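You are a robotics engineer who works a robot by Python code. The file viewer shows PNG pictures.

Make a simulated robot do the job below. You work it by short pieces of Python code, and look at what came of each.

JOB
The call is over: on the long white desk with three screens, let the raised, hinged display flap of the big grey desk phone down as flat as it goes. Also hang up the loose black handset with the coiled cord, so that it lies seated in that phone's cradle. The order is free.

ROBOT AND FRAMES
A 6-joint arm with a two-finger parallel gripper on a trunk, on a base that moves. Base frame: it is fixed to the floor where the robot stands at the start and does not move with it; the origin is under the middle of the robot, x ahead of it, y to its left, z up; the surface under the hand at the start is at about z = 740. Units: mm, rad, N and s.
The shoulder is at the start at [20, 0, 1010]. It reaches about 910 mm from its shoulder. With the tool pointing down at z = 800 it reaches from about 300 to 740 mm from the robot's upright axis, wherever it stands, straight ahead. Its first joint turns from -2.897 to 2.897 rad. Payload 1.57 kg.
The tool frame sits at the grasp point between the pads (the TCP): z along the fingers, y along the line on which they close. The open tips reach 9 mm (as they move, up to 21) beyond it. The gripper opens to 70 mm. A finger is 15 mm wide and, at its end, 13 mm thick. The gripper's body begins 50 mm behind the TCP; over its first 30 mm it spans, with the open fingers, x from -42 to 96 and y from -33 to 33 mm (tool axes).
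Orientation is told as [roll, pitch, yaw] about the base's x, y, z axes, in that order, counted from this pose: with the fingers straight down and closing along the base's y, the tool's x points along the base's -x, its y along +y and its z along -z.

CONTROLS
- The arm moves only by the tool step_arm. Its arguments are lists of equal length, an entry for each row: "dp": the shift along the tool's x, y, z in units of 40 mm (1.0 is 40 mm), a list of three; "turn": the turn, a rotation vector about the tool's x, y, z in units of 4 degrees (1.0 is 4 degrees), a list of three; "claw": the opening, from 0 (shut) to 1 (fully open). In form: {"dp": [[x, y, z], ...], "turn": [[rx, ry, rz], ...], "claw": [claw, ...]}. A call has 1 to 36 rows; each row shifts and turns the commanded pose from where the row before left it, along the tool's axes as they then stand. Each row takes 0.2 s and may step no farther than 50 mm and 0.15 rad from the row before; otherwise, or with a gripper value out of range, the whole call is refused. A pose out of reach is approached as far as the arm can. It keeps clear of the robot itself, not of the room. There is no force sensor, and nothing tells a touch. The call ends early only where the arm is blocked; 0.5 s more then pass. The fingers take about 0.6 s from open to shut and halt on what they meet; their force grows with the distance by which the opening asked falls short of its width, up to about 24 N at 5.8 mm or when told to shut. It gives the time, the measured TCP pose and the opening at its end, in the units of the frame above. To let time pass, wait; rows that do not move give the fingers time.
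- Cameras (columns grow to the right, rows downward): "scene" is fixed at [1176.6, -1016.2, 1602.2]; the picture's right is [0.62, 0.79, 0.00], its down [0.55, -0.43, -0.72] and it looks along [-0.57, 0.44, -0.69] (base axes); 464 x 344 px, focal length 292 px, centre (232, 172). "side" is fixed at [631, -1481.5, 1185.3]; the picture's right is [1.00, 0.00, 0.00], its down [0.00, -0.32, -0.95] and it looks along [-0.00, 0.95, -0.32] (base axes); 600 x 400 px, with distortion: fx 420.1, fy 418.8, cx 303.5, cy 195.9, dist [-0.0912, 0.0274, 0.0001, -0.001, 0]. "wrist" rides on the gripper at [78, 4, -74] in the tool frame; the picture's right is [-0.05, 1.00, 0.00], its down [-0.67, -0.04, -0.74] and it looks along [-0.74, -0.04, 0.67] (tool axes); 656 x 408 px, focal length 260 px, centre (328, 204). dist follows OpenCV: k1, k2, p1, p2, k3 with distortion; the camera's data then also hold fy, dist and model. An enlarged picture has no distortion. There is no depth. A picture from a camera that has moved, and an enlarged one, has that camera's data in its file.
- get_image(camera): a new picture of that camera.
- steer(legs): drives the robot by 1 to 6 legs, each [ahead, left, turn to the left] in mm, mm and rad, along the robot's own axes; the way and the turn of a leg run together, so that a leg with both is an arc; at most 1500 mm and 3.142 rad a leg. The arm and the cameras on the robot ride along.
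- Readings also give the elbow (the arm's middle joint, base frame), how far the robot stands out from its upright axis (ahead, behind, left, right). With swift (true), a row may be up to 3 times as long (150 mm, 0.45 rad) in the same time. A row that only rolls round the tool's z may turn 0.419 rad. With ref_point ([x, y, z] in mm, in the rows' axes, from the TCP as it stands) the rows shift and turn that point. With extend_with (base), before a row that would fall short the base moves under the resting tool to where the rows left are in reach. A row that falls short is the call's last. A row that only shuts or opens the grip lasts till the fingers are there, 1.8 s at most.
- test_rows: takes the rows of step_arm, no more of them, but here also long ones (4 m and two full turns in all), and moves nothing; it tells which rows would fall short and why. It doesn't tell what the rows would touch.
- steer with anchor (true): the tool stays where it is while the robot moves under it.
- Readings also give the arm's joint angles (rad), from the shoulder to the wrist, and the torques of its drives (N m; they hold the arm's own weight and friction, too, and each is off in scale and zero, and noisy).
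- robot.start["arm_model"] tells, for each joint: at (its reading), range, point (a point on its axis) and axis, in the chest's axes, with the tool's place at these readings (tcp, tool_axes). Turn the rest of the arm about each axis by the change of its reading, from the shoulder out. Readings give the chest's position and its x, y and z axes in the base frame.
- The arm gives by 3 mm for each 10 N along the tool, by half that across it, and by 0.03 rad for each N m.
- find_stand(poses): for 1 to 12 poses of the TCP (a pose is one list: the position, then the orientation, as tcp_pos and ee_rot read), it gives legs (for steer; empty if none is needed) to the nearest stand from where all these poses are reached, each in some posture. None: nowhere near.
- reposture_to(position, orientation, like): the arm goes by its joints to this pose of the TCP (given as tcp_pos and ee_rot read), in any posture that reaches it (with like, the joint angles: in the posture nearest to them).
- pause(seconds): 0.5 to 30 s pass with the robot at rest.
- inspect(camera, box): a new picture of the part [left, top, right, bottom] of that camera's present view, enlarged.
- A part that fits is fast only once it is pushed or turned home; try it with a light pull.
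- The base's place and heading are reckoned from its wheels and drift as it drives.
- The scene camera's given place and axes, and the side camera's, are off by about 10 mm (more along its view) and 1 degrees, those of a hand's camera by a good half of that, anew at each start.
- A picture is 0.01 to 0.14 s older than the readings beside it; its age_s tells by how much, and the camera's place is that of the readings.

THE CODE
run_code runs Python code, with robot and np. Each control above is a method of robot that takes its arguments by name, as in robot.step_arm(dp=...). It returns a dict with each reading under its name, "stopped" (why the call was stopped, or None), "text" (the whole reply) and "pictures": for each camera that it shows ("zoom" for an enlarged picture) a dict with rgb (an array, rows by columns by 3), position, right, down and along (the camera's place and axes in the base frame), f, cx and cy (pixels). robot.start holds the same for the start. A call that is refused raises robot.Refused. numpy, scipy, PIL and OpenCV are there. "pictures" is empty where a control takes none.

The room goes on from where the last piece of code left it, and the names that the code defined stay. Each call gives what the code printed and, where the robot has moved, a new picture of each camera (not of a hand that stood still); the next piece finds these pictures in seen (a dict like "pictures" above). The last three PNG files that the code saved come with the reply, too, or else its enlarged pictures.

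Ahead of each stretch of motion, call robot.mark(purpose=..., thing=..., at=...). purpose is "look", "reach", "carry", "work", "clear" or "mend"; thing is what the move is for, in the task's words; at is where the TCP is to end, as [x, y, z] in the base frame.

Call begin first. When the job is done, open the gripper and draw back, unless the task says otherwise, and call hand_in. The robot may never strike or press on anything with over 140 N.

Request:
begin()

```text
The code runs in /workdir/runs/start0.
clock: 0.0
tcp_pos: [347.6, -247.6, 1207.9]
ee_rot: [-0.001, 0.001, 0.001]
gripper_width: 69.4
joint angles: [0.651, 0.038, 0.0, 1.553, 0.0, 1.55, -0.651]
joint torques: [0.84, -12.47, -0.37, -9.25, 0.15, 0.12, -0.1]
elbow: [59.7, -30.4, 1371.5]
robot x, y, heading: [-0.1, -2.1, -0.001]
stands out: [402.0, 374.0, 330.0, 316.0]
chest position: [0.5, 0.4, 1009.4]
chest axes: [[1.0, 0.0, -0.0007], [0.0, 1.0, 0.0], [0.0007, 0.0, 1.0]]
at 0 s; pictures: scene, wrist, side
```

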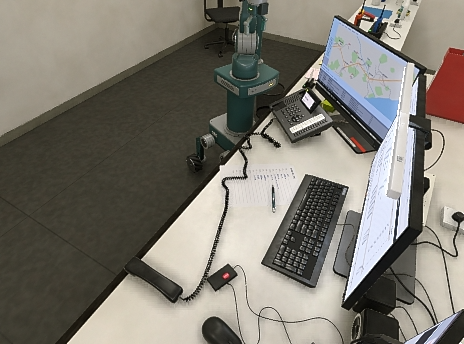

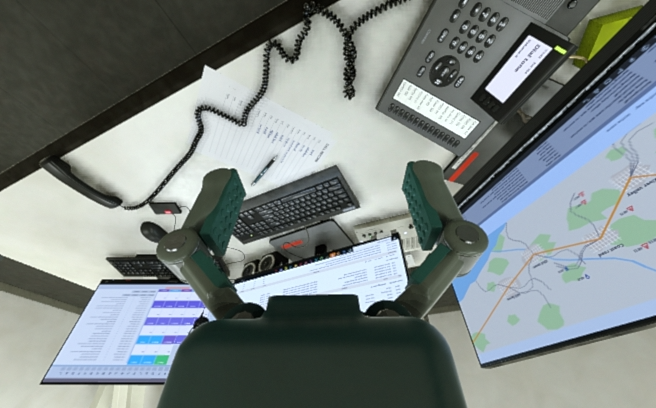

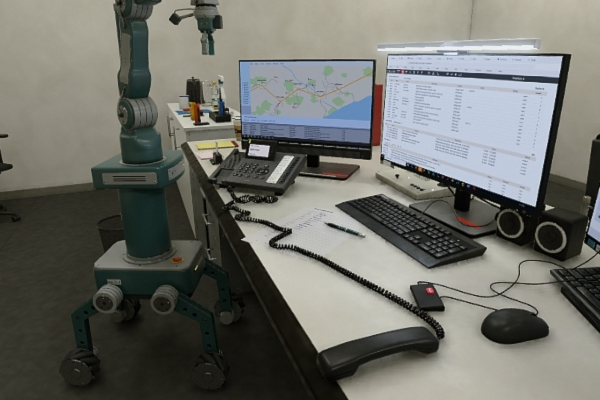

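```python
import numpy as np, json
from PIL import Image
print(robot.start.keys())
for k,v in robot.start.items():
    if k not in('pictures',): print(k, v)
for c,p in robot.start['pictures'].items():
    print(c,{k:v for k,v in p.items() if k!='rgb'})
a=robot.inspect(camera='side',box=[195,125,315,205])
b=robot.inspect(camera='scene',box=[255,75,345,150])
c=robot.inspect(camera='wrist',box=[360,0,620,170])
print(a['text'])
```

```text
dict_keys(['stopped', 'text', 'clock', 'tcp_pos', 'ee_rot', 'gripper_width', 'joint angles', 'joint torques', 'elbow', 'robot x, y, heading', 'stands out', 'chest position', 'chest axes', 'pictures', 'arm_model'])
stopped None
text clock: 0.0
tcp_pos: [347.6, -247.6, 1207.9]
ee_rot: [-0.001, 0.001, 0.001]
gripper_width: 69.4
joint angles: [0.651, 0.038, 0.0, 1.553, 0.0, 1.55, -0.651]
joint torques: [0.84, -12.47, -0.37, -9.25, 0.15, 0.12, -0.1]
elbow: [59.7, -30.4, 1371.5]
robot x, y, heading: [-0.1, -2.1, -0.001]
stands out: [402.0, 374.0, 330.0, 316.0]
chest position: [0.5, 0.4, 1009.4]
chest axes: [[1.0, 0.0, -0.0007], [0.0, 1.0, 0.0], [0.0007, 0.0, 1.0]]
clock 0.0
tcp_pos [347.6, -247.6, 1207.9]
ee_rot [-0.001, 0.001, 0.001]
gripper_width 69.4
joint angles [0.651, 0.038, 0.0, 1.553, 0.0, 1.55, -0.651]
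joint torques [0.84, -12.47, -0.37, -9.25, 0.15, 0.12, -0.1]
elbow [59.7, -30.4, 1371.5]
robot x, y, heading [-0.1, -2.1, -0.001]
stands out [402.0, 374.0, 330.0, 316.0]
chest position [0.5, 0.4, 1009.4]
chest axes [[1.0, 0.0, -0.0007], [0.0, 1.0, 0.0], [0.0007, 0.0, 1.0]]
arm_model {'at': [0.65048, 0.03822, 0.0, 1.55317, 0.0, 1.5502, -0.65048], 'range': [[-2.86234, 2.86234], [-1.46608, 2.05949], [0.0, 0.0], [0.03491, 2.56563], [-2.86234, 2.86234], [-2.00713, 2.00713], [-3.00197, 3.00197]], 'point': [[19.4, 0.0, -166.4], [19.3, 0.0, 1.1], [22.5, -2.5, 109.7], [60.2, -31.3, 361.6], [151.9, -101.1, 397.3], [345.5, -248.5, 392.4], [345.6, -248.5, 322.4]], 'axis': [[0.0007, 0.0, -1.0], [0.6056, 0.7958, 0.0004], [0.0, 0.0, 0.0], [0.6056, 0.7958, 0.0004], [0.7956, -0.6055, -0.02], [0.6056, 0.7958, 0.0003], [0.0007, -0.0001, -1.0]], 'slides': [False, False, False, False, False, False, False], 'tcp': [345.7, -248.5, 201.3], 'tool_axes': [[-1.0, 0.0, -0.0007], [0.0, 1.0, -0.0001], [0.0007, -0.0001, -1.0]]}
scene {'position': array([ 1176.6, -1016.2,  1602.2]), 'right': array([0.6157, 0.788 , 0.    ]), 'down': array([ 0.5476, -0.4278, -0.7191]), 'along': array([-0.5667,  0.4427, -0.6949]), 'f': 292.0, 'cx': 232.0, 'cy': 172.0, 'age_s': 0.109}
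wrist {'position': array([ 269.6, -245.1, 1282.2]), 'right': array([5.280e-02, 9.986e-01, 3.000e-04]), 'down': array([ 0.6677, -0.0356,  0.7436]), 'along': array([ 0.7425, -0.0391, -0.6687]), 'f': 259.8, 'cx': 328.0, 'cy': 204.0, 'age_s': 0.036}
side {'position': array([  631. , -1481.5,  1185.3]), 'right': array([1.    , 0.0033, 0.    ]), 'down': array([ 0.001 , -0.3167, -0.9485]), 'along': array([-0.0031,  0.9485, -0.3167]), 'f': 420.1, 'cx': 303.5, 'cy': 195.9, 'fy': 418.8, 'dist': array([-0.0912,  0.0274,  0.0001, -0.001 ,  0.    ]), 'model': 'radial', 'age_s': 0.089}
4.89 times; it has an f, cx and cy of its own
at 0 s; pictures: 002_zoom.png, 003_zoom.png, 004_zoom.png
```

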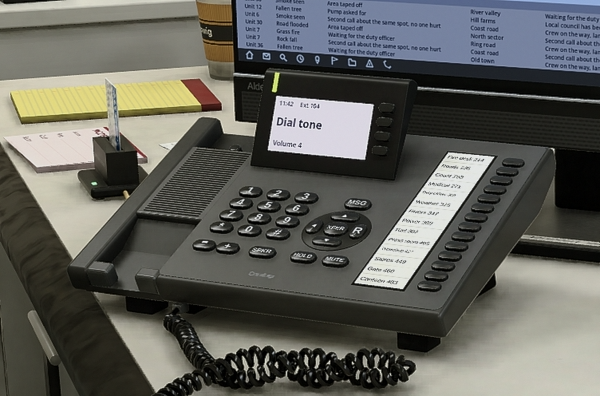

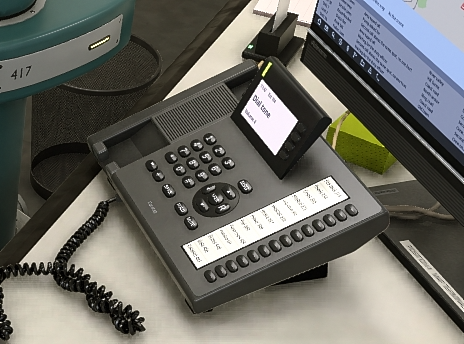

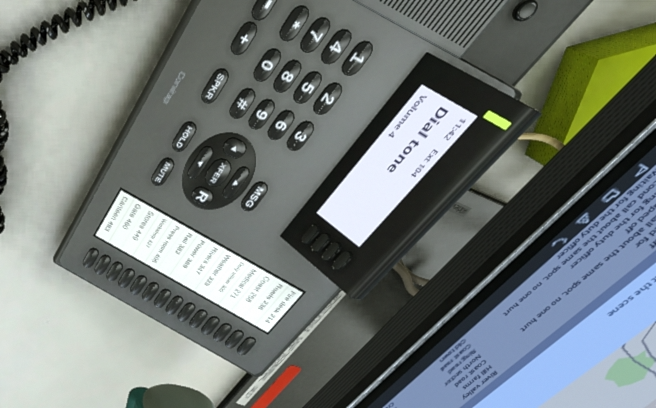

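```python
import cv2
from scipy.spatial.transform import Rotation as Rot
def meta(p): return {k:v for k,v in p.items() if k!='rgb'}
def ray(p,u,v):
    fy=p.get('fy',p['f'])
    if 'dist' in p and p['dist'] is not None:
        K=np.array([[p['f'],0,p['cx']],[0,fy,p['cy']],[0,0,1.]])
        x,y=cv2.undistortPoints(np.array([[[u,v]]],float),K,np.array(p['dist'],float))[0,0]
    else:
        x,y=(u-p['cx'])/p['f'],(v-p['cy'])/fy
    d=np.array(p['along'])+x*np.array(p['right'])+y*np.array(p['down'])
    return np.array(p['position'],float),d/np.linalg.norm(d)
def proj(p,X):
    X=np.array(X,float)-p['position']
    x,y,z=X@p['right'],X@p['down'],X@p['along']
    x,y=x/z,y/z
    if 'dist' in p and p['dist'] is not None:
        k1,k2,p1,p2,k3=p['dist']; r=x*x+y*y; s=1+k1*r+k2*r*r+k3*r**3
        x,y=x*s+2*p1*x*y+p2*(r+2*x*x), y*s+p1*(r+2*y*y)+2*p2*x*y
    return np.stack([p['cx']+p['f']*x,p['cy']+p.get('fy',p['f'])*y],-1)
def onz(p,u,v,z):
    o,d=ray(p,u,v); return o+d*(z-o[2])/d[2]
def tri(*obs):
    A=np.zeros((3,3));b=np.zeros(3);R=[]
    for p,u,v in obs:
        o,d=ray(p,u,v);M=np.eye(3)-np.outer(d,d);A+=M;b+=M@o;R.append((o,M))
    X=np.linalg.solve(A,b)
    return X.round(1),[round(float(np.linalg.norm(M@(X-o))),1) for o,M in R]
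Z={}
def zoom(name,cam,box):
    r=robot.inspect(camera=cam,box=box); Z[name]=r['pictures']['zoom']; return Z[name]
Z['ph_side']=a['pictures']['zoom'];Z['ph_scene']=b['pictures']['zoom'];Z['ph_wr']=c['pictures']['zoom']
print(meta(Z['ph_side']),meta(Z['ph_scene']),meta(Z['ph_wr']))
S0=robot.start['pictures']
zoom('h_side','side',[305,300,455,400])
zoom('h_scene','scene',[115,245,205,315])
zoom('h_wr','wrist',[25,140,155,222])
```

```text
{'position': array([  631. , -1481.5,  1185.3]), 'right': array([1.    , 0.0033, 0.    ]), 'down': array([ 0.001 , -0.3167, -0.9485]), 'along': array([-0.0031,  0.9485, -0.3167]), 'f': 2056.0, 'cx': 539.3, 'cy': 350.7, 'age_s': 0.089} {'position': array([ 1176.6, -1016.2,  1602.2]), 'right': array([0.6157, 0.788 , 0.    ]), 'down': array([ 0.5476, -0.4278, -0.7191]), 'along': array([-0.5667,  0.4427, -0.6949]), 'f': 1339.5, 'cx': -79.9, 'cy': 444.9, 'age_s': 0.109} {'position': array([ 269.6, -245.1, 1282.2]), 'right': array([5.280e-02, 9.986e-01, 3.000e-04]), 'down': array([ 0.6677, -0.0356,  0.7436]), 'along': array([ 0.7425, -0.0391, -0.6687]), 'f': 623.5, 'cx': -60.8, 'cy': 489.6, 'age_s': 0.036}
at 0 s; pictures: 005_zoom.png, 006_zoom.png, 007_zoom.png
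```

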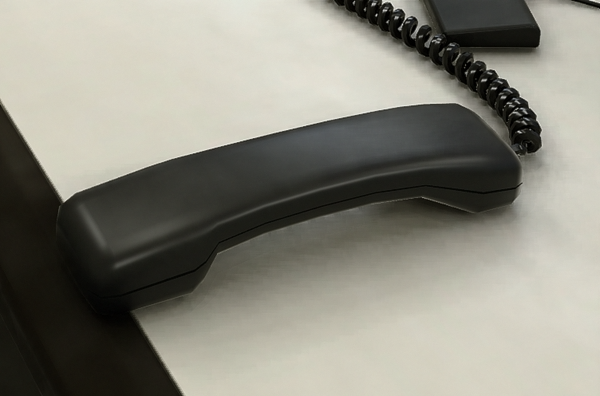

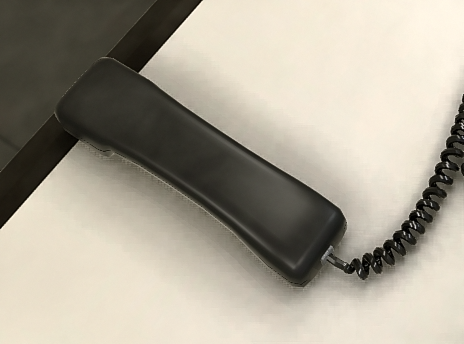

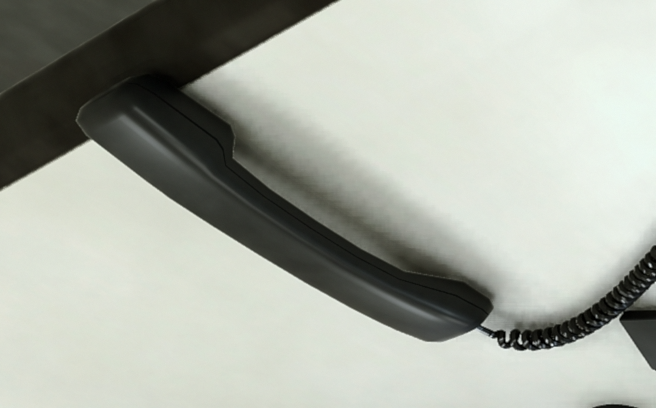

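```python
zoom('cr_side','side',[200,132,268,200])
zoom('cr_scene','scene',[268,82,326,126])
zoom('cr_wr','wrist',[490,0,620,82])
print('cord plug', tri((Z['h_side'],519,151),(Z['h_scene'],331,256),(Z['h_wr'],481,328)))
print('led', tri((Z['ph_side'],275,82),(Z['ph_scene'],266,68),(Z['ph_wr'],497,121)))
print('key1', tri((Z['ph_side'],250,191),(Z['ph_scene'],211,140),(Z['ph_wr'],358,58)))
print('mute', tri((Z['ph_side'],335,260),(Z['ph_scene'],190,223),(Z['ph_wr'],163,171)))
print('label', tri((Z['ph_side'],353,283),(Z['ph_scene'],182,246),(Z['ph_wr'],121,188)))
print('label', tri((Z['ph_side'],404,289),(Z['ph_scene'],196,269),(Z['ph_wr'],95,234)))
print('label', tri((Z['ph_side'],498,156),(Z['ph_scene'],349,197),(Z['ph_wr'],272,334)))
print('label', tri((Z['ph_side'],447,152),(Z['ph_scene'],333,176),(Z['ph_wr'],306,291)))
```

```text
cord plug (array([ 829.2, -918. ,  760.4]), [19.2, 21.2, 9.9])
led (array([408.5,  53.5, 901.3]), [23.4, 20.8, 3.9])
key1 (array([393.5,   3.5, 828.5]), [22.8, 20.2, 4.0])
mute (array([464.2, -94.8, 802.6]), [23.2, 21.0, 4.8])
label (array([ 479. , -120.7,  793.4]), [23.0, 21.0, 4.5])
label (array([ 514.5, -136.4,  793.1]), [23.2, 21.2, 5.1])
label (array([575.5,   2.5, 853.4]), [23.5, 20.6, 5.5])
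label (array([539.3,  18.2, 852.6]), [21.6, 19.2, 4.2])
at 0 s; pictures: 008_zoom.png, 009_zoom.png, 010_zoom.png
```

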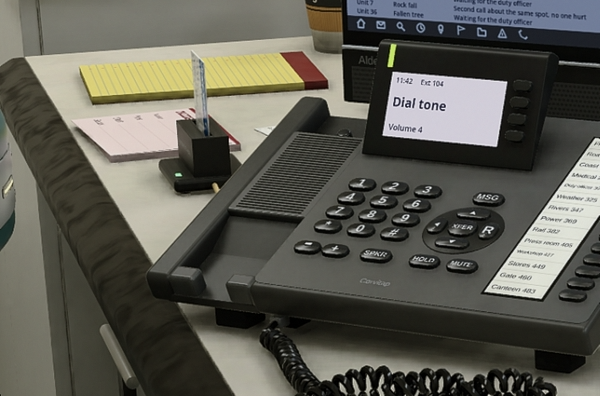

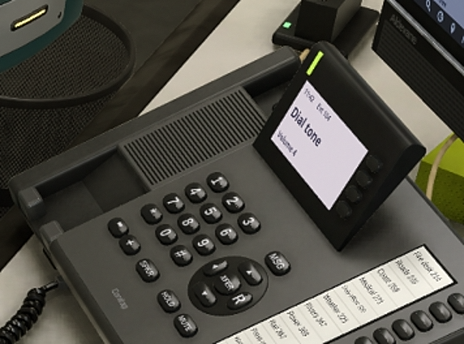

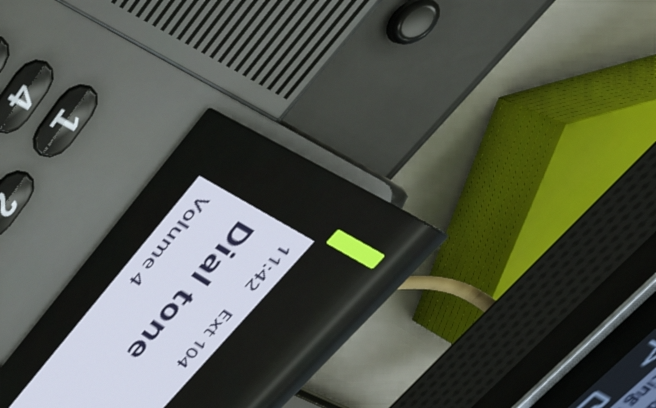

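```python
zoom('p_side','side',[255,190,405,290])
zoom('p_scene','scene',[210,150,310,225])
zoom('p_wr','wrist',[175,50,375,200])
```

```text
at 0 s; pictures: 011_zoom.png, 012_zoom.png, 013_zoom.png
```

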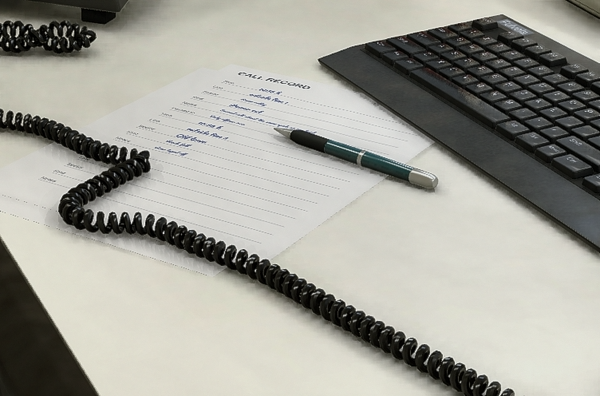

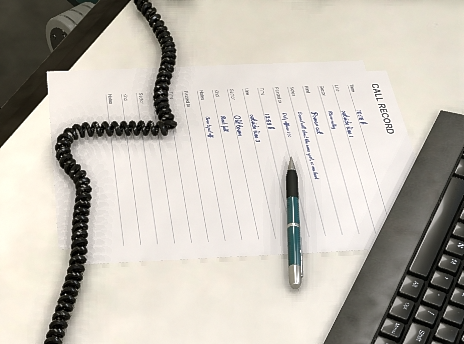

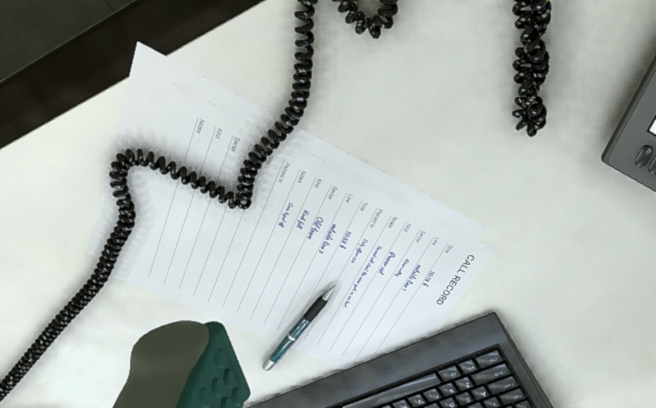

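```python
zoom('g_side','side',[150,0,250,66])
zoom('d_side','side',[395,265,495,332])
zoom('d_scene','scene',[190,250,266,307])
```

```text
at 0 s; pictures: 014_zoom.png, 015_zoom.png, 016_zoom.png
```

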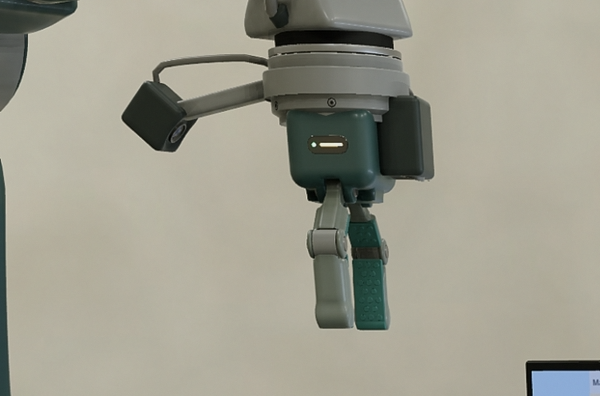

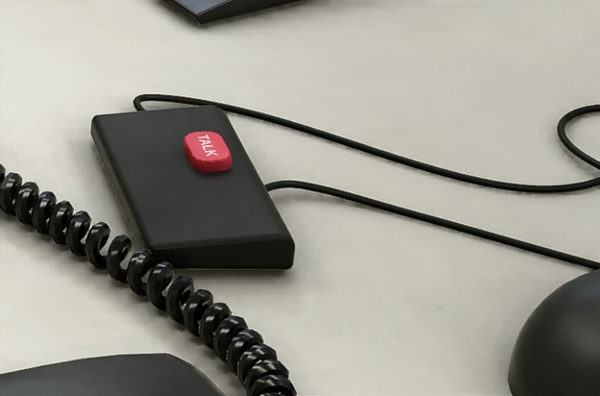

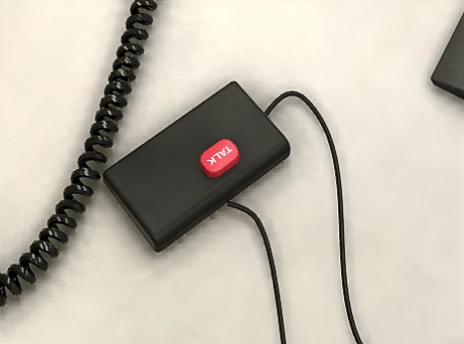

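```python
zoom('d_wr','wrist',[110,180,220,248])
zoom('m_side','side',[225,45,395,165])
zoom('m_scene','scene',[300,5,440,160])
```

```text
at 0 s; pictures: 017_zoom.png, 018_zoom.png, 019_zoom.png
```

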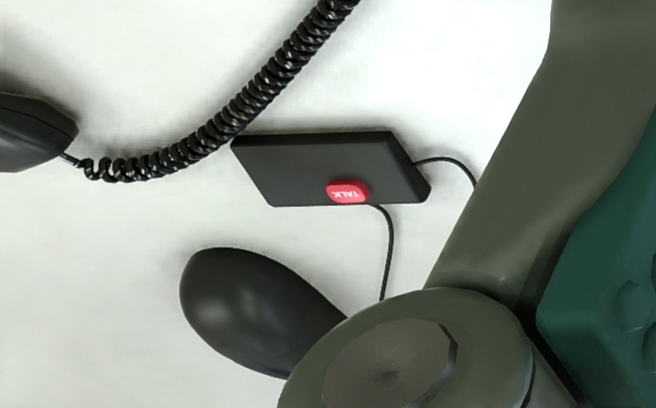

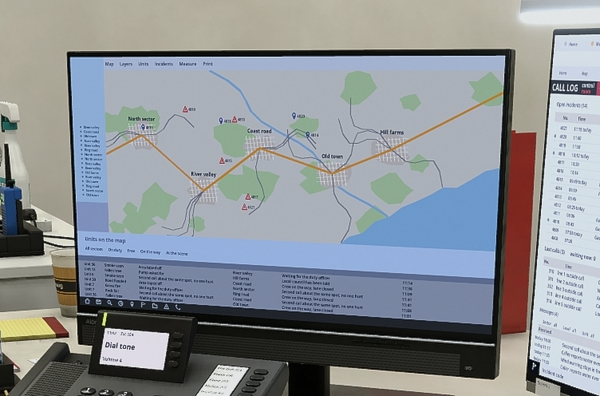

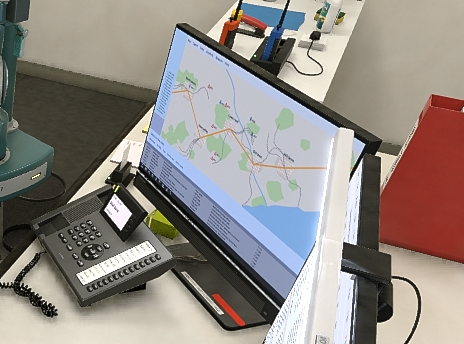

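```python
from scipy.optimize import least_squares
CAM={}
def camof(name):
    return 'side' if 'side' in name else 'scene' if 'scene' in name else 'wrist'
def corr(p,x):
    A=np.array([p['right'],p['down'],p['along']],float).T
    U,_,Vt=np.linalg.svd(A);A=U@Vt
    q=dict(p); q['position']=np.array(p['position'],float)+A@x[:3]
    B=A@Rot.from_rotvec(x[3:6]).as_matrix()
    q['right'],q['down'],q['along']=B.T
    return q
OBS={
'plug':[('h_side',519,151),('h_scene',331,256),('h_wr',481,328)],
'led':[('cr_side',393,55),('cr_scene',314,64),('cr_wr',355,249)],
'scrTL':[('cr_side',393,71),('cr_scene',306,81),('cr_wr',314,241)],
'scrBL':[('cr_side',383,135),('cr_scene',271,138),('cr_wr',200,176)],
'scrTR':[('cr_side',507,80),('cr_scene',367,151),('ph_wr',360,247)],
'scrBR':[('cr_side',497,146),('cr_scene',329,210),('ph_wr',317,213)],
'key1':[('cr_side',361,183),('cr_scene',218,181),('cr_wr',66,120)],
'mute':[('cr_side',461,264),('cr_scene',186,326),('ph_wr',163,171)],
'l1':[('ph_side',353,283),('ph_scene',182,246),('ph_wr',121,188)],
'l2':[('ph_side',404,289),('ph_scene',196,269),('ph_wr',95,234)],
'l3':[('ph_side',498,156),('ph_scene',349,197),('ph_wr',272,334)],
'l4':[('ph_side',447,152),('ph_scene',333,176),('ph_wr',306,291)],
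'pentip':[('p_side',275,129),('p_scene',292,157),('p_wr',335,283)],
'penend':[('p_side',435,183),('p_scene',295,287),('p_wr',267,367)],
'kb':[('p_side',319,60),('p_scene',441,111),('p_wr',494,312)],
'talk':[('d_side',207,146),('d_scene',219,155),('d_wr',346,194)],
'papC':[('p_side',240,74),('p_scene',376,86),('p_wr',471,257)],
'papD':[('p_side',307,87),('p_scene',391,131),('p_wr',440,302)],
'papc':[('p_scene',47,71),('p_wr',138,41)],
'monTL':[('m_side',71,57),('m_scene',177,28)],
}
FIX=[('g_side',335,328,[347.6,-247.6-41,1198.9]),('g_side',372,329,[347.6,-247.6+41,1198.9])]
ZPRI={'papC':740.5,'papD':740.5,'papc':740.5}
def BA():
    names=list(OBS)
    X0=np.array([tri(*[(Z[n],u,v) for n,u,v in OBS[k]])[0] for k in names])
    def res(x):
        C={'side':x[0:6],'scene':x[6:12],'wrist':x[12:18]};P=x[18:].reshape(-1,3);r=[]
        cache={}
        def cc(n):
            if n not in cache: cache[n]=corr(Z[n],C[camof(n)])
            return cache[n]
        for k,X in zip(names,P):
            for n,u,v in OBS[k]: r+=list((proj(cc(n),X)-[u,v])/1.5)
            if k in ZPRI: r.append((X[2]-ZPRI[k])/4)
        for n,u,v,X in FIX: r+=list((proj(cc(n),X)-[u,v])/4)
        for c,s,t in (('side',10,.0175),('scene',10,.0175),('wrist',4,.008)):
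            r+=list(C[c][:3]/s)+list(C[c][3:]/t)
        return np.array(r)
    s=least_squares(res,np.r_[np.zeros(18),X0.ravel()],x_scale=np.r_[([10]*3+[.01]*3)*3,[10]*X0.size])
    x=s.x
    CAM.update({'side':x[0:6],'scene':x[6:12],'wrist':x[12:18]})
    print('cost',s.cost,len(s.fun));
    for c in CAM: print(c,CAM[c][:3].round(1),np.degrees(CAM[c][3:]).round(2))
    return dict(zip(names,x[18:].reshape(-1,3)))
P=BA()
def C(n): return corr(Z[n],CAM[camof(n)])
def T(*o): return tri(*[(C(n),u,v) for n,u,v in o])
for k in P: print(k,P[k].round(1),T(*OBS[k])[1])
```

```text
cost 29.17442859999441 141
side [-3.6  0.1 -1.6] [ 0.17 -0.38 -0.01]
scene [ 1.2 10.7 -2.6] [-0.85  0.8  -0.84]
wrist [2.4 2.  3.8] [ 0.06 -0.14 -0.24]
plug [ 840.2 -915.9  752.9] [2.4, 2.2, 1.3]
led [411.6  63.1 889.6] [0.5, 0.4, 0.2]
scrTL [412.3  57.8 880.2] [0.3, 0.2, 0.2]
scrBL [406.1  43.2 841.9] [0.5, 0.6, 0.1]
scrTR [488.9  25.3 880.6] [0.2, 0.4, 0.2]
scrBR [482.8  10.3 841.9] [0.2, 0.2, 0.0]
key1 [396.2  10.9 818. ] [0.4, 0.4, 0.3]
mute [469.1 -87.7 791.5] [0.7, 0.7, 0.1]
l1 [ 483.9 -114.6  782.5] [0.2, 0.2, 0.3]
l2 [ 520.  -130.3  782.7] [0.9, 0.7, 0.5]
l3 [580.6  10.6 844.3] [1.5, 1.6, 1.1]
l4 [543.6  25.6 843.5] [0.7, 1.2, 0.9]
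pentip [ 673.2 -393.6  745.6] [0.4, 1.0, 1.3]
penend [ 776.  -487.3  745. ] [1.0, 1.0, 0.3]
kb [ 713.8 -246.7  745.9] [0.1, 0.3, 0.4]
talk [ 865.9 -775.4  758.9] [1.6, 1.4, 1.0]
papC [ 651.7 -265.7  740.9] [1.3, 1.0, 0.6]
papD [ 701.7 -298.2  742.1] [0.2, 0.5, 0.3]
papc [ 456.2 -495.6  740.8] [0.6, 0.6]
monTL [ 364.5  209.2 1176.2] [0.0, 0.0]
at 0 s; pictures: none, as the robot has not moved
```

```python
from PIL import ImageDraw
def show(name,box=None,s=3,fn=None,pts=(),lines=(),gam=0.7,grid=20,p=None):
    p=p if p is not None else C(name)
    im=p['rgb']; im=(255*(im/255.)**gam).astype(np.uint8)
    if box is None: box=[0,0,im.shape[1],im.shape[0]]
    I=Image.fromarray(im).crop(box).resize((int((box[2]-box[0])*s),int((box[3]-box[1])*s)),Image.BICUBIC)
    d=ImageDraw.Draw(I)
    f=lambda u,v:((u-box[0])*s,(v-box[1])*s)
    if grid:
        for u in range((box[0]//grid+1)*grid,box[2],grid):
            d.line([f(u,box[1]),(f(u,box[1])[0],8)],fill=(255,255,0)); d.text((f(u,0)[0]+2,8),str(u),fill=(255,255,0))
        for v in range((box[1]//grid+1)*grid,box[3],grid):
            d.line([(0,f(0,v)[1]),(8,f(0,v)[1])],fill=(255,255,0)); d.text((10,f(0,v)[1]-5),str(v),fill=(255,255,0))
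        for u in range((box[0]//grid+1)*grid,box[2],grid):
            for v in range((box[1]//grid+1)*grid,box[3],grid):
                x,y=f(u,v); d.point([(x,y),(x+1,y),(x-1,y),(x,y+1),(x,y-1)],fill=(0,255,255))
    for X in pts:
        x,y=f(*proj(p,X)); d.ellipse([x-3,y-3,x+3,y+3],outline=(255,0,0))
    for L in lines:
        d.line([f(*proj(p,X)) for X in L],fill=(255,0,255))
    I.save(fn or name+'_v.png')
show('cr_side',[130,80,400,340],4,gam=0.6)
show('cr_scene',[0,30,340,290],3.5,gam=0.6)
show('ph_wr',[200,0,656,320],2.4,gam=0.6)
```

```text
at 0 s; pictures: cr_side_v.png, cr_scene_v.png, ph_wr_v.png
```

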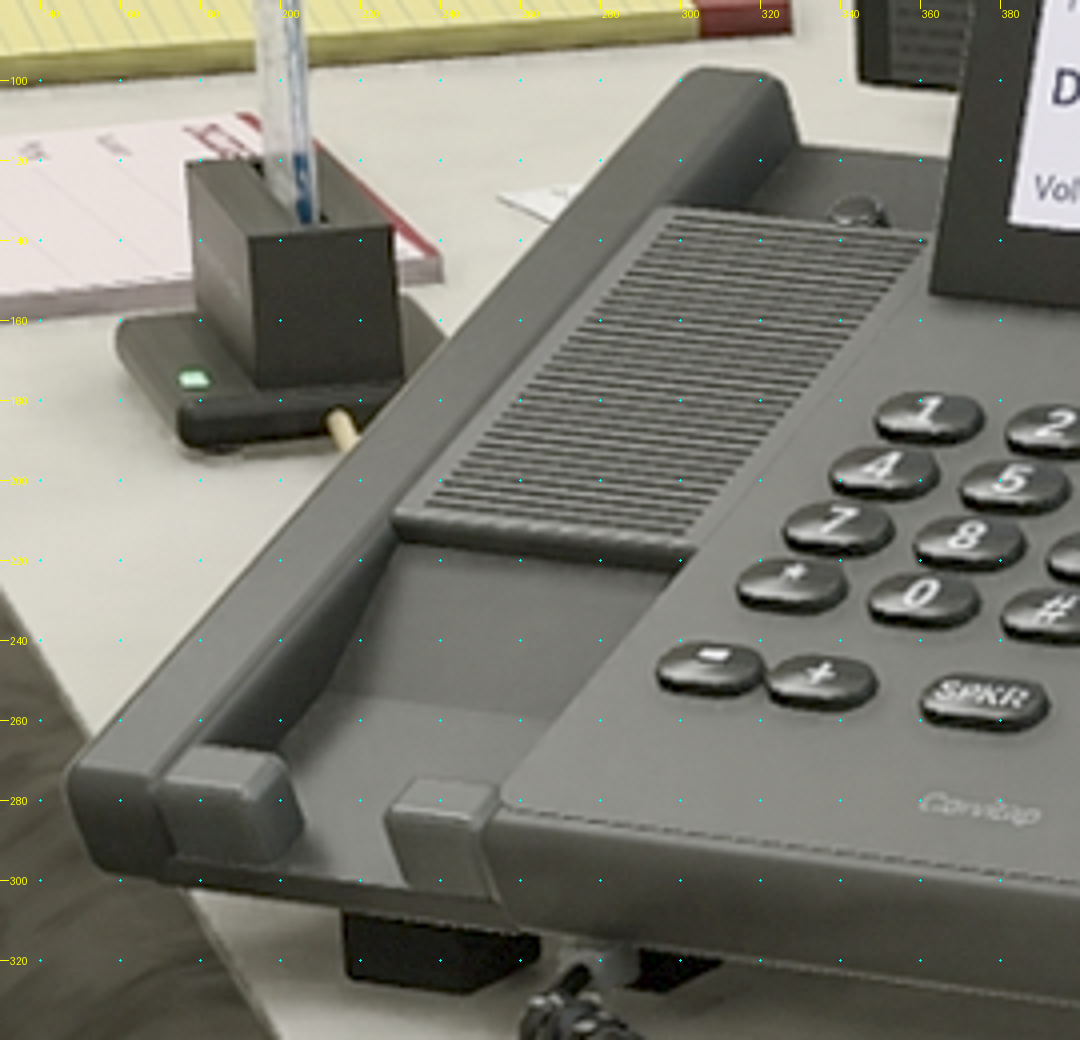

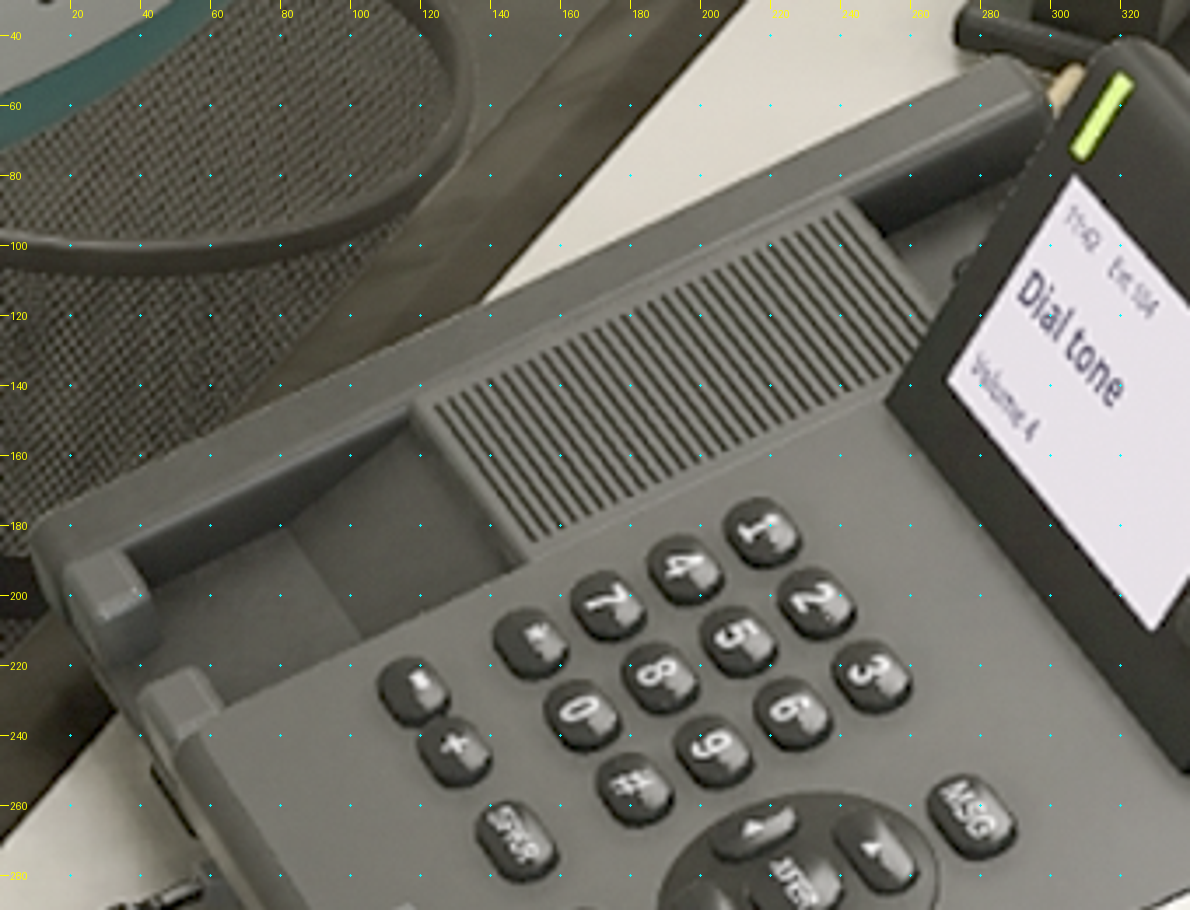

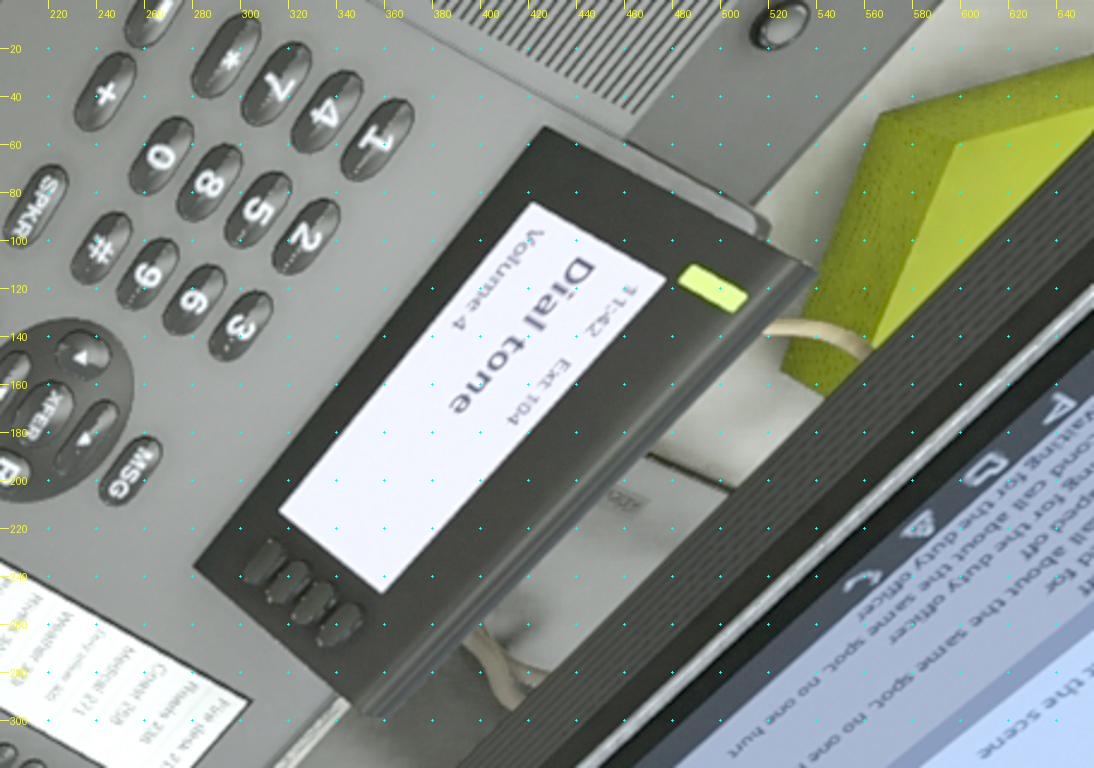

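```python
yaw=np.arctan2(-0.392,0.920)
e1=np.array([np.cos(yaw),np.sin(yaw),0]);eb=np.array([-np.sin(yaw),np.cos(yaw),0]);ez=np.array([0,0,1.])
sl=np.radians(22)
e2=eb*np.cos(sl)+ez*np.sin(sl); e3=-eb*np.sin(sl)+ez*np.cos(sl)
O=P['l1'].copy()
RP=np.array([e1,e2,e3])
def toP(X): return (RP@(np.array(X)-O)).round(1)
def frP(a): return O+np.array(a,float)@RP
def onplane(p,u,v,X0,n):
    o,d=ray(p,u,v); return o+d*((X0-o)@n)/(d@n)
for k in ['l1','l2','l3','l4','key1','mute','scrTL','scrBL','scrTR','scrBR','led']: print(k,toP(P[k]))
F={
'grilleFL':[('cr_side',229,208),('cr_scene',118,145)],
'grilleBL':[('cr_side',295,132),('cr_scene',241,86)],
'slopeL':[('cr_side',211,253),('cr_scene',82,181)],
'stopL_backR':[('cr_side',200,268),('cr_scene',42,199)],
'stopL_backL':[('cr_side',179,267),('cr_scene',34,187)],
'stopR_backL':[('cr_side',234,275),('cr_scene',54,221)],
'stopR_backR':[('cr_side',254,276),('cr_scene',62,232)],
'railBackR':[('cr_side',323,99),('cr_scene',295,56)],
'railBackL':[('cr_side',303,97),('cr_scene',286,46)],
'railFrontL':[('cr_side',149,271),('cr_scene',12,178)],
'hook':[('cr_side',344,132),('cr_wr',413,21)],
'flapBL':[('cr_side',363,153),('cr_scene',253,145),('cr_wr',209,109)],
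'flapBR':[('cr_side',532,170),('cr_scene',338,251),('ph_wr',281,235)],
'flapTL':[('cr_side',381,42),('cr_scene',316,44),('ph_wr',533,110)],
'flapTR':[('cr_side',552,55),('cr_scene',414,147),('ph_wr',349,293)],
}
for k in F:
    X,r=T(*F[k]);P[k]=X;print(k,X,toP(X),r)
print('grille right front',toP(onplane(C('cr_side'),303,217,O,e3)),toP(onplane(C('cr_scene'),151,190,O,e3)))
print('deck left edge',toP(onplane(C('cr_side'),257,279,O,e3)),toP(onplane(C('cr_scene'),65,231,O,e3)),toP(onplane(C('ph_wr'),356,0,O,e3)),toP(onplane(C('ph_wr'),512,89,O,e3)))
print('floor back', toP(onplane(C('cr_wr'),388,178,O-14*e3,e3)),toP(onplane(C('cr_wr'),553,0,O-14*e3,e3)),toP(onplane(C('cr_side'),330,116,O-14*e3,e3)))
show('h_side',[40,80,560,340],2.2,gam=0.6)
show('h_scene',[40,40,380,310],3.2,gam=0.6)
show('h_wr',[60,60,540,360],2.4,gam=0.6)
```

```text
l1 [0. 0. 0.]
l2 [39.3 -0.2  0.3]
l3 [ 3.99e+01  1.65e+02 -1.00e-01]
l4 [ -0.  164.1  -0.5]
key1 [-129.9   88.4    2.5]
mute [-24.2  20.9   1.3]
scrTL [-133.5  157.6   41.7]
scrBL [-133.4  128.6   12.1]
scrTR [-50.2 157.9  42. ]
scrBR [-50.  128.4  12.2]
led [-136.1  165.4   48.7]
grilleFL [310.3  11.6 801.4] [-209.2   51.6   -0.5] [0.5, 0.5]
grilleBL [341.5  87.5 833.7] [-210.2  139.8   -1.3] [0.3, 0.3]
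slopeL [301.3  -8.3 777.1] [-209.7   22.2  -14.8] [0.4, 0.4]
stopL_backR [302.2 -45.9 777.9] [-194.1   -9.2   -1.2] [0.3, 0.3]
stopL_backL [287.5 -38.9 776.7] [-210.4   -9.    -2.6] [0.5, 0.5]
stopR_backL [325.1 -56.6 776.7] [-168.8  -10.4   -2. ] [0.6, 0.6]
stopR_backR [338.5 -62.6 777.8] [-154.2  -10.3   -0.9] [0.6, 0.6]
railBackR [355.  120.4 849.7] [-210.7  178.7    0.3] [1.3, 1.3]
railBackL [340.8 127.4 849.1] [-226.5  179.3   -0.6] [0.6, 0.6]
railFrontL [269.1 -41.2 774.9] [-226.4  -18.3   -0.8] [0.7, 0.7]
hook [373.6  88.7 833. ] [-181.2  152.2   -7. ] [0.4, 0.4]
flapBL [392.4  44.9 829.6] [-146.7  120.4    2.2] [0.5, 0.5, 0.1]
flapBR [504.8  -2.4 829.3] [-24.8 120.8   1.7] [0.8, 0.4, 0.6]
flapTL [403.8  72.4 897. ] [-147.   173.3   53.5] [0.7, 0.9, 1.4]
flapTR [517.1  25.8 895.6] [-24.5 174.2  51.6] [1.3, 2.0, 3.1]
grille right front [-152.6   50.2   -0. ] [-153.5   51.9    0. ]
deck left edge [-148.8  -14.4   -0. ] [-153.6   -8.3   -0. ] [-151.9   67.3    0. ] [-150.6  175.5   -0. ]
floor back [-152.2  179.1  -14. ] [-197.5  179.6  -14. ] [-208.1  178.3  -14. ]
at 0 s; pictures: h_side_v.png, h_scene_v.png, h_wr_v.png
```

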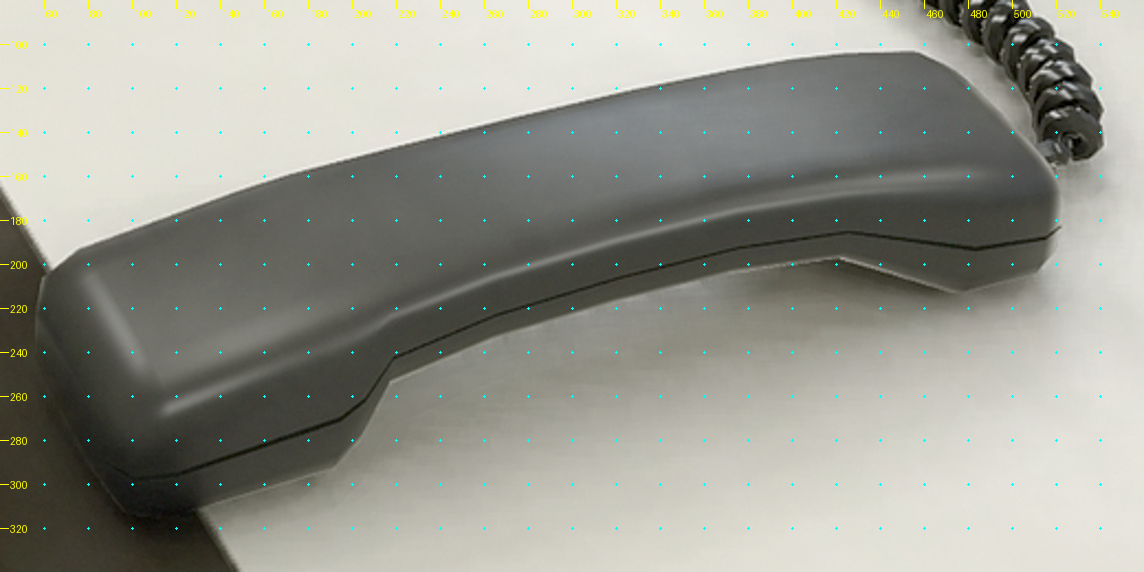

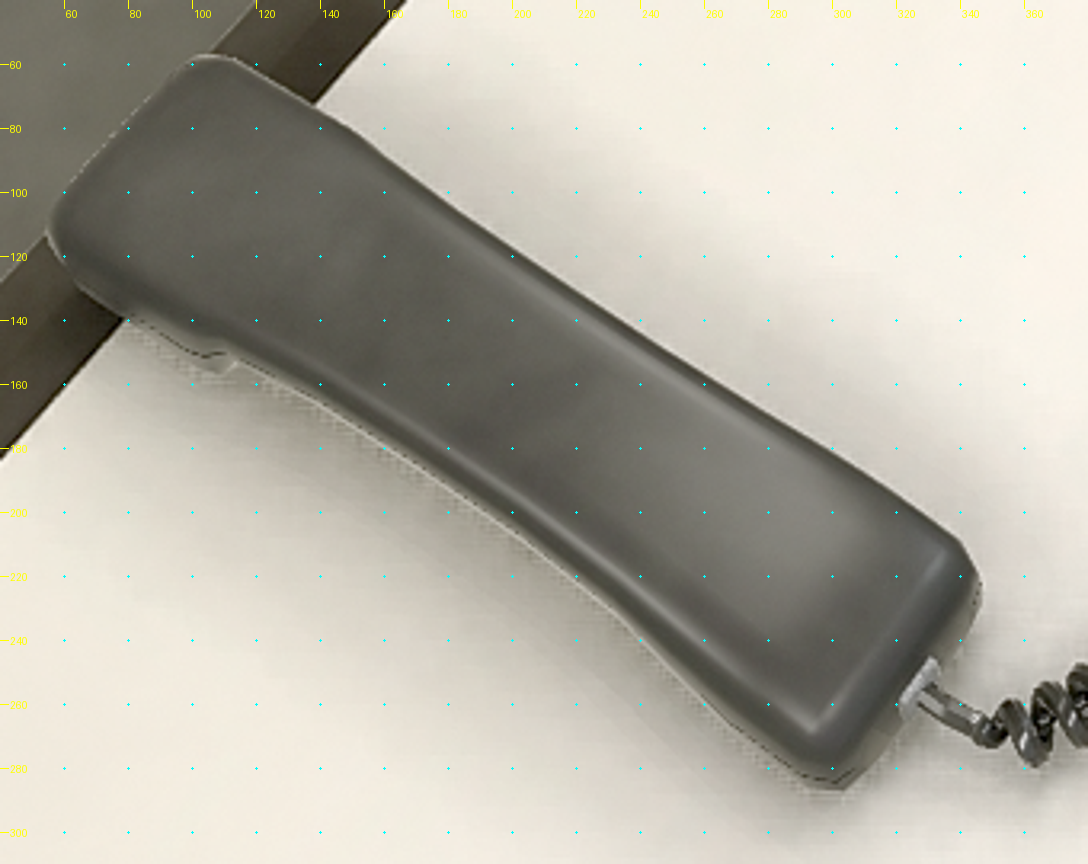

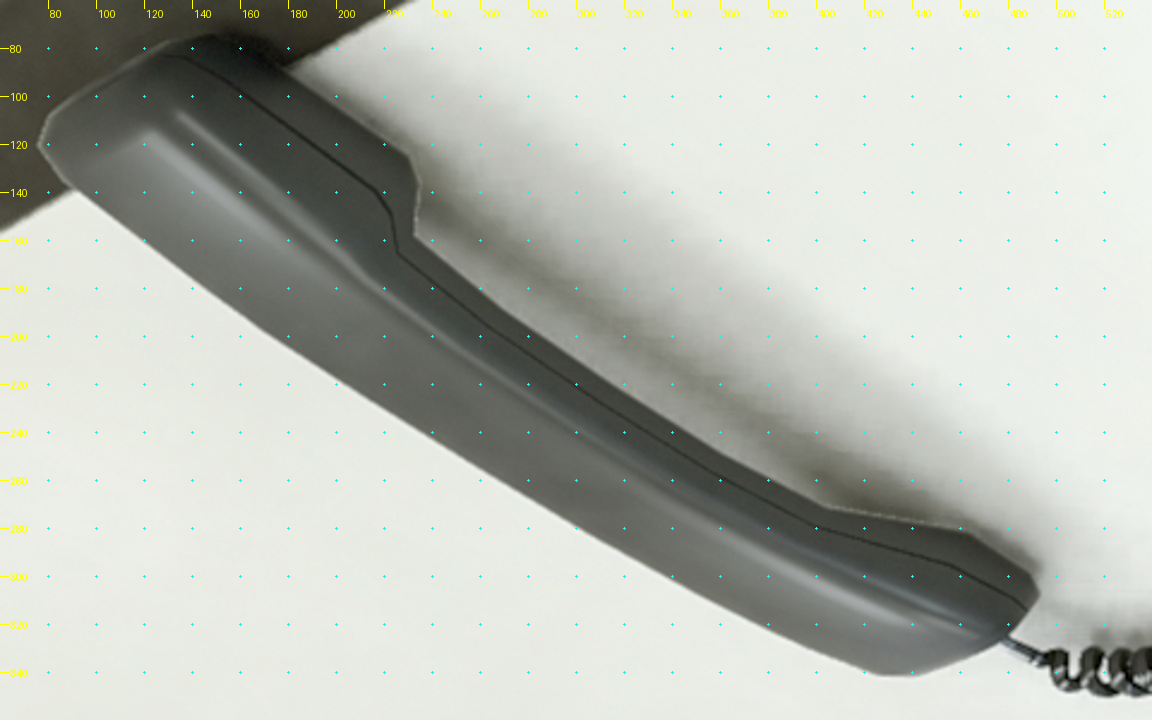

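```python
np.set_printoptions(suppress=True,precision=3,linewidth=150)
hs,hc,hw=C('h_side'),C('h_scene'),C('h_wr')
print('plug',T(('h_scene',327,254),('h_wr',478,325)))
print('seam kink',T(('h_side',195,270),('h_scene',104,151)))
print('seam corner',T(('h_side',515,187),('h_scene',300,284)))
for n,(u,v) in {'earL':(55,112),'earR':(103,57),'mouthR':(345,218),'mouthL':(300,284),'midL':(190,200),'midR':(225,135)}.items():
    print(n,onz(hc,u,v,760).round(1))
print('side bottom',[onz(hs,u,v,740).round(1) for u,v in [(100,314),(191,292),(476,212),(511,204)]])
print('wr bottom',[onz(hw,u,v,740).round(1) for u,v in [(160,76),(230,125),(462,281),(489,298)]])
sc=corr(S0['scene'],CAM['scene']);sd=corr(S0['side'],CAM['side']);wr=corr(S0['wrist'],CAM['wrist'])
print('edge',[onz(hc,u,v,740).round(1) for u,v in [(0,192),(155,0),(0,231),(200,0)]])
print('edge',[onz(C('p_scene'),u,v,740).round(1) for u,v in [(0,105),(97,0),(0,148),(133,0)]])
print('edge',[onz(C('cr_side'),u,v,740).round(1) for u,v in [(0,62),(25,58),(230,396),(330,37)]])
# top-down map
def ortho(p,z,x0,x1,y0,y1,s=1.0):
    xs=np.arange(x0,x1,1/s);ys=np.arange(y1,y0,-1/s)
    X,Y=np.meshgrid(xs,ys);uv=proj(p,np.stack([X,Y,np.full_like(X,z)],-1)).astype(np.float32)
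    return cv2.remap(p['rgb'],uv[...,0],uv[...,1],cv2.INTER_CUBIC)
def mapimg(p,z,x0,x1,y0,y1,s,fn,g=100):
    I=Image.fromarray(ortho(p,z,x0,x1,y0,y1,s));d=ImageDraw.Draw(I)
    for x in range(x0//g*g+g,x1,g):
        d.text(((x-x0)*s,2),str(x),fill=(255,0,0))
        for y in range(y0//g*g+g,y1,g):
            a,b=(x-x0)*s,(y1-y)*s; d.line([a-3,b,a+3,b],fill=(255,0,0));d.line([a,b-3,a,b+3],fill=(255,0,0))
    for y in range(y0//g*g+g,y1,g): d.text((2,(y1-y)*s),str(y),fill=(255,0,0))
    I.save(fn)
mapimg(sc,740,-100,1300,-1200,400,0.7,'map.png')
mapimg(hc,762,600,900,-1100,-820,3,'maph.png',20)
```

```text
plug (array([ 835.5, -915.9,  752.2]), [1.3, 1.3])
seam kink (array([ 696.4, -991.3,  753.3]), [2.2, 2.2])
seam corner (array([ 836.5, -936.2,  748.7]), [2.2, 2.2])
earL [  660.8 -1005.7   760. ]
earR [ 643.9 -966.5  760. ]
mouthR [ 826.  -898.7  760. ]
mouthL [ 843.  -938.6  760. ]
midL [ 761.2 -965.5  760. ]
midR [ 737.5 -930.   760. ]
side bottom [array([ 658. , -997.8,  740. ]), array([ 694.2, -985.9,  740. ]), array([ 818.3, -939. ,  740. ]), array([ 834.5, -933.9,  740. ])]
wr bottom [array([ 652.2, -970. ,  740. ]), array([ 685.4, -959.3,  740. ]), array([ 809.5, -913.8,  740. ]), array([ 825., -907.,  740.])]
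edge [array([  677. , -1052.7,   740. ]), array([ 612.8, -919.6,  740. ]), array([  699.8, -1061.9,   740. ]), array([ 631. , -895.7,  740. ])]
edge [array([ 465.3, -555.9,  740. ]), array([ 402.8, -396.8,  740. ]), array([ 508.9, -586.2,  740. ]), array([ 423.9, -368.4,  740. ])]
edge [array([-69.4, 809.2, 740. ]), array([-50.9, 829.3, 740. ]), array([ 344.8, -180.2,  740. ]), array([227.3, 940.1, 740. ])]
at 0 s; pictures: map.png, maph.png
```

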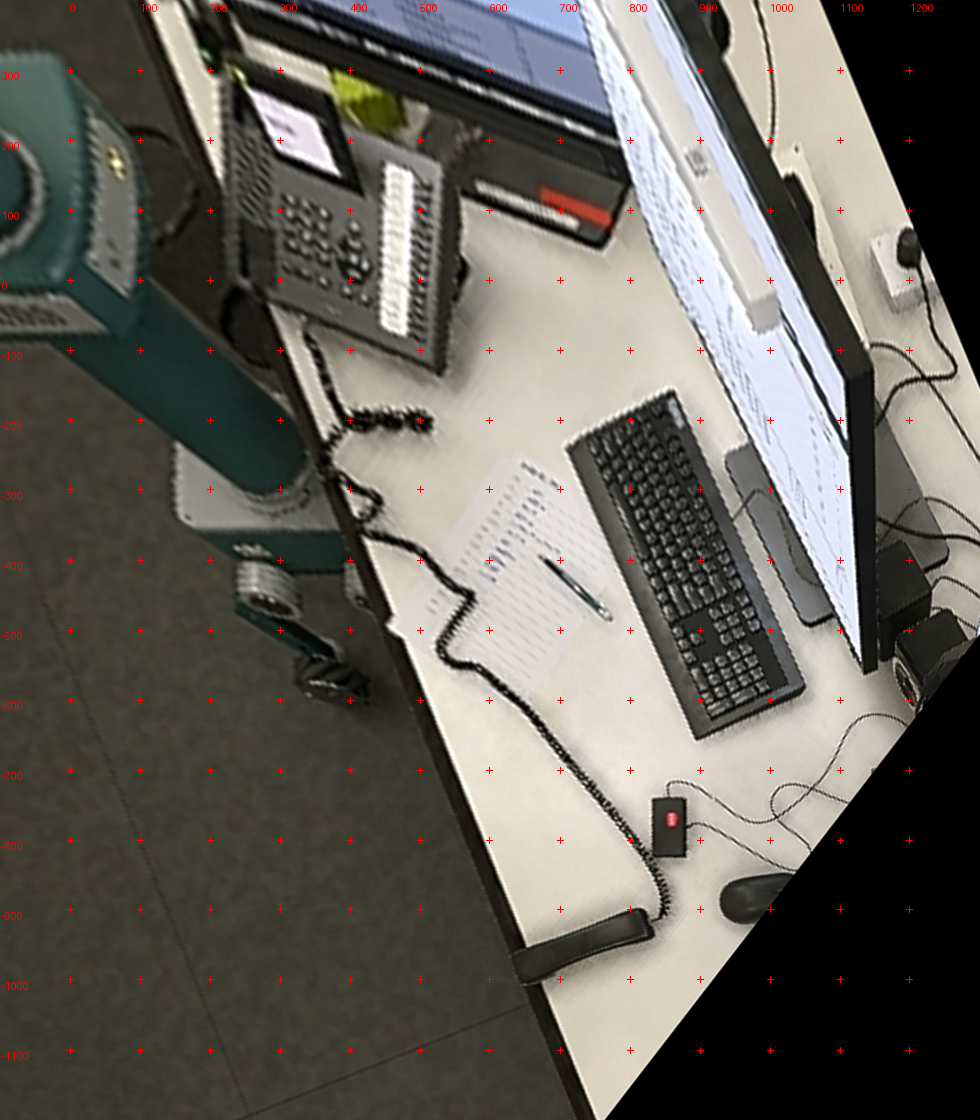

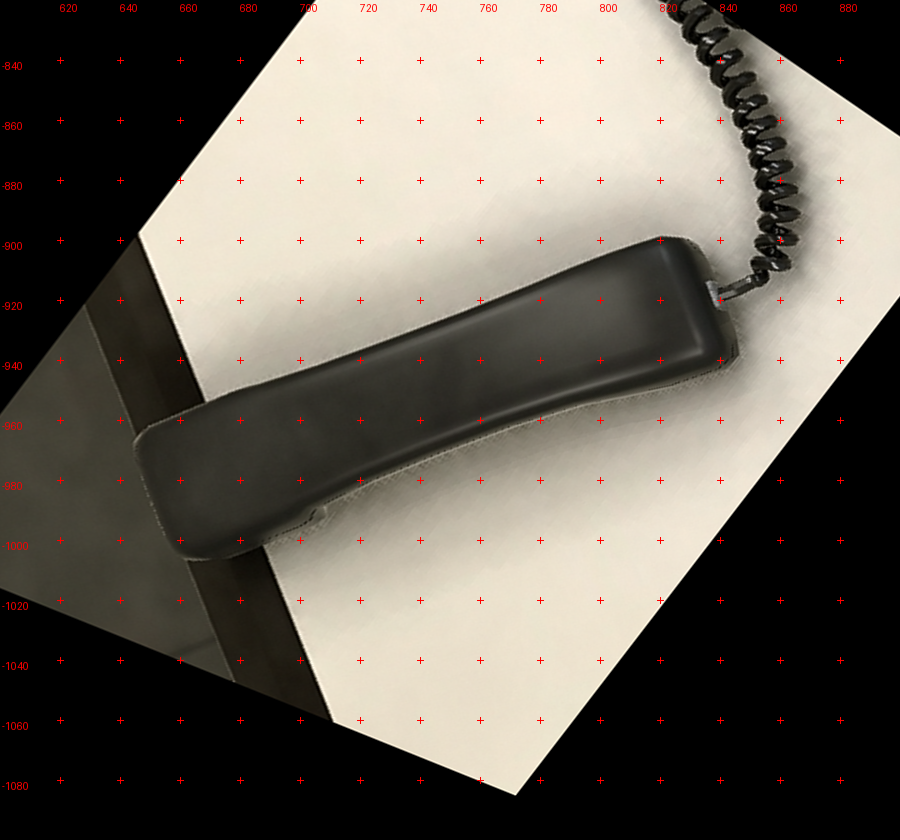

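```python
zoom('f_side','side',[40,150,340,400])
zoom('f_scene','scene',[130,40,330,200])
show('f_side',None,1.8,gam=0.55,grid=50);show('f_scene',None,2.2,gam=0.55,grid=50)
print(Z['f_side']['rgb'].shape)
for u,v in [(80,384),(208,388),(230,322),(125,320)]: print('wheel',onz(sd,u,v,0).round(0))
print('monTR',T(('m_side',514,50),('m_scene',381,141)))
print('monTL',T(('m_side',68,52),('m_scene',177,23)))
print('scr BL',T(('m_side',79,306),('m_scene',138,170)))
print('scr TR',tri((C('m_side'),503,55),(wr,482,364)))
for k,X in (('BL',T(('m_side',79,306),('m_scene',138,170))[0]),('TL',P['monTL']),('TR',T(('m_side',514,50),('m_scene',381,141))[0])): print(k,(X-O)@e1,(X-O)@eb,X[2])
```

```text
(396, 600, 3)
wheel [-254. -233.    0.]
wheel [ 250. -233.    0.]
wheel [261. 194.   0.]
wheel [-248.  194.    0.]
monTR (array([ 864.5,   34.1, 1182.6]), [1.0, 1.0])
monTL (array([ 360.1,  212.5, 1182.8]), [1.1, 1.1])
scr BL (array([364.3, 191.5, 878.3]), [3.2, 3.2])
scr TR (array([ 849.4,   15.1, 1177.6]), [0.8, 0.8])
BL -230.0357636996003 234.6828274094208 878.3
TL -236.81244853762112 251.01360180708565 1176.2367467181216
TR 291.832336788372 285.95158683536795 1182.6
at 0 s; pictures: f_side_v.png, f_scene_v.png
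```

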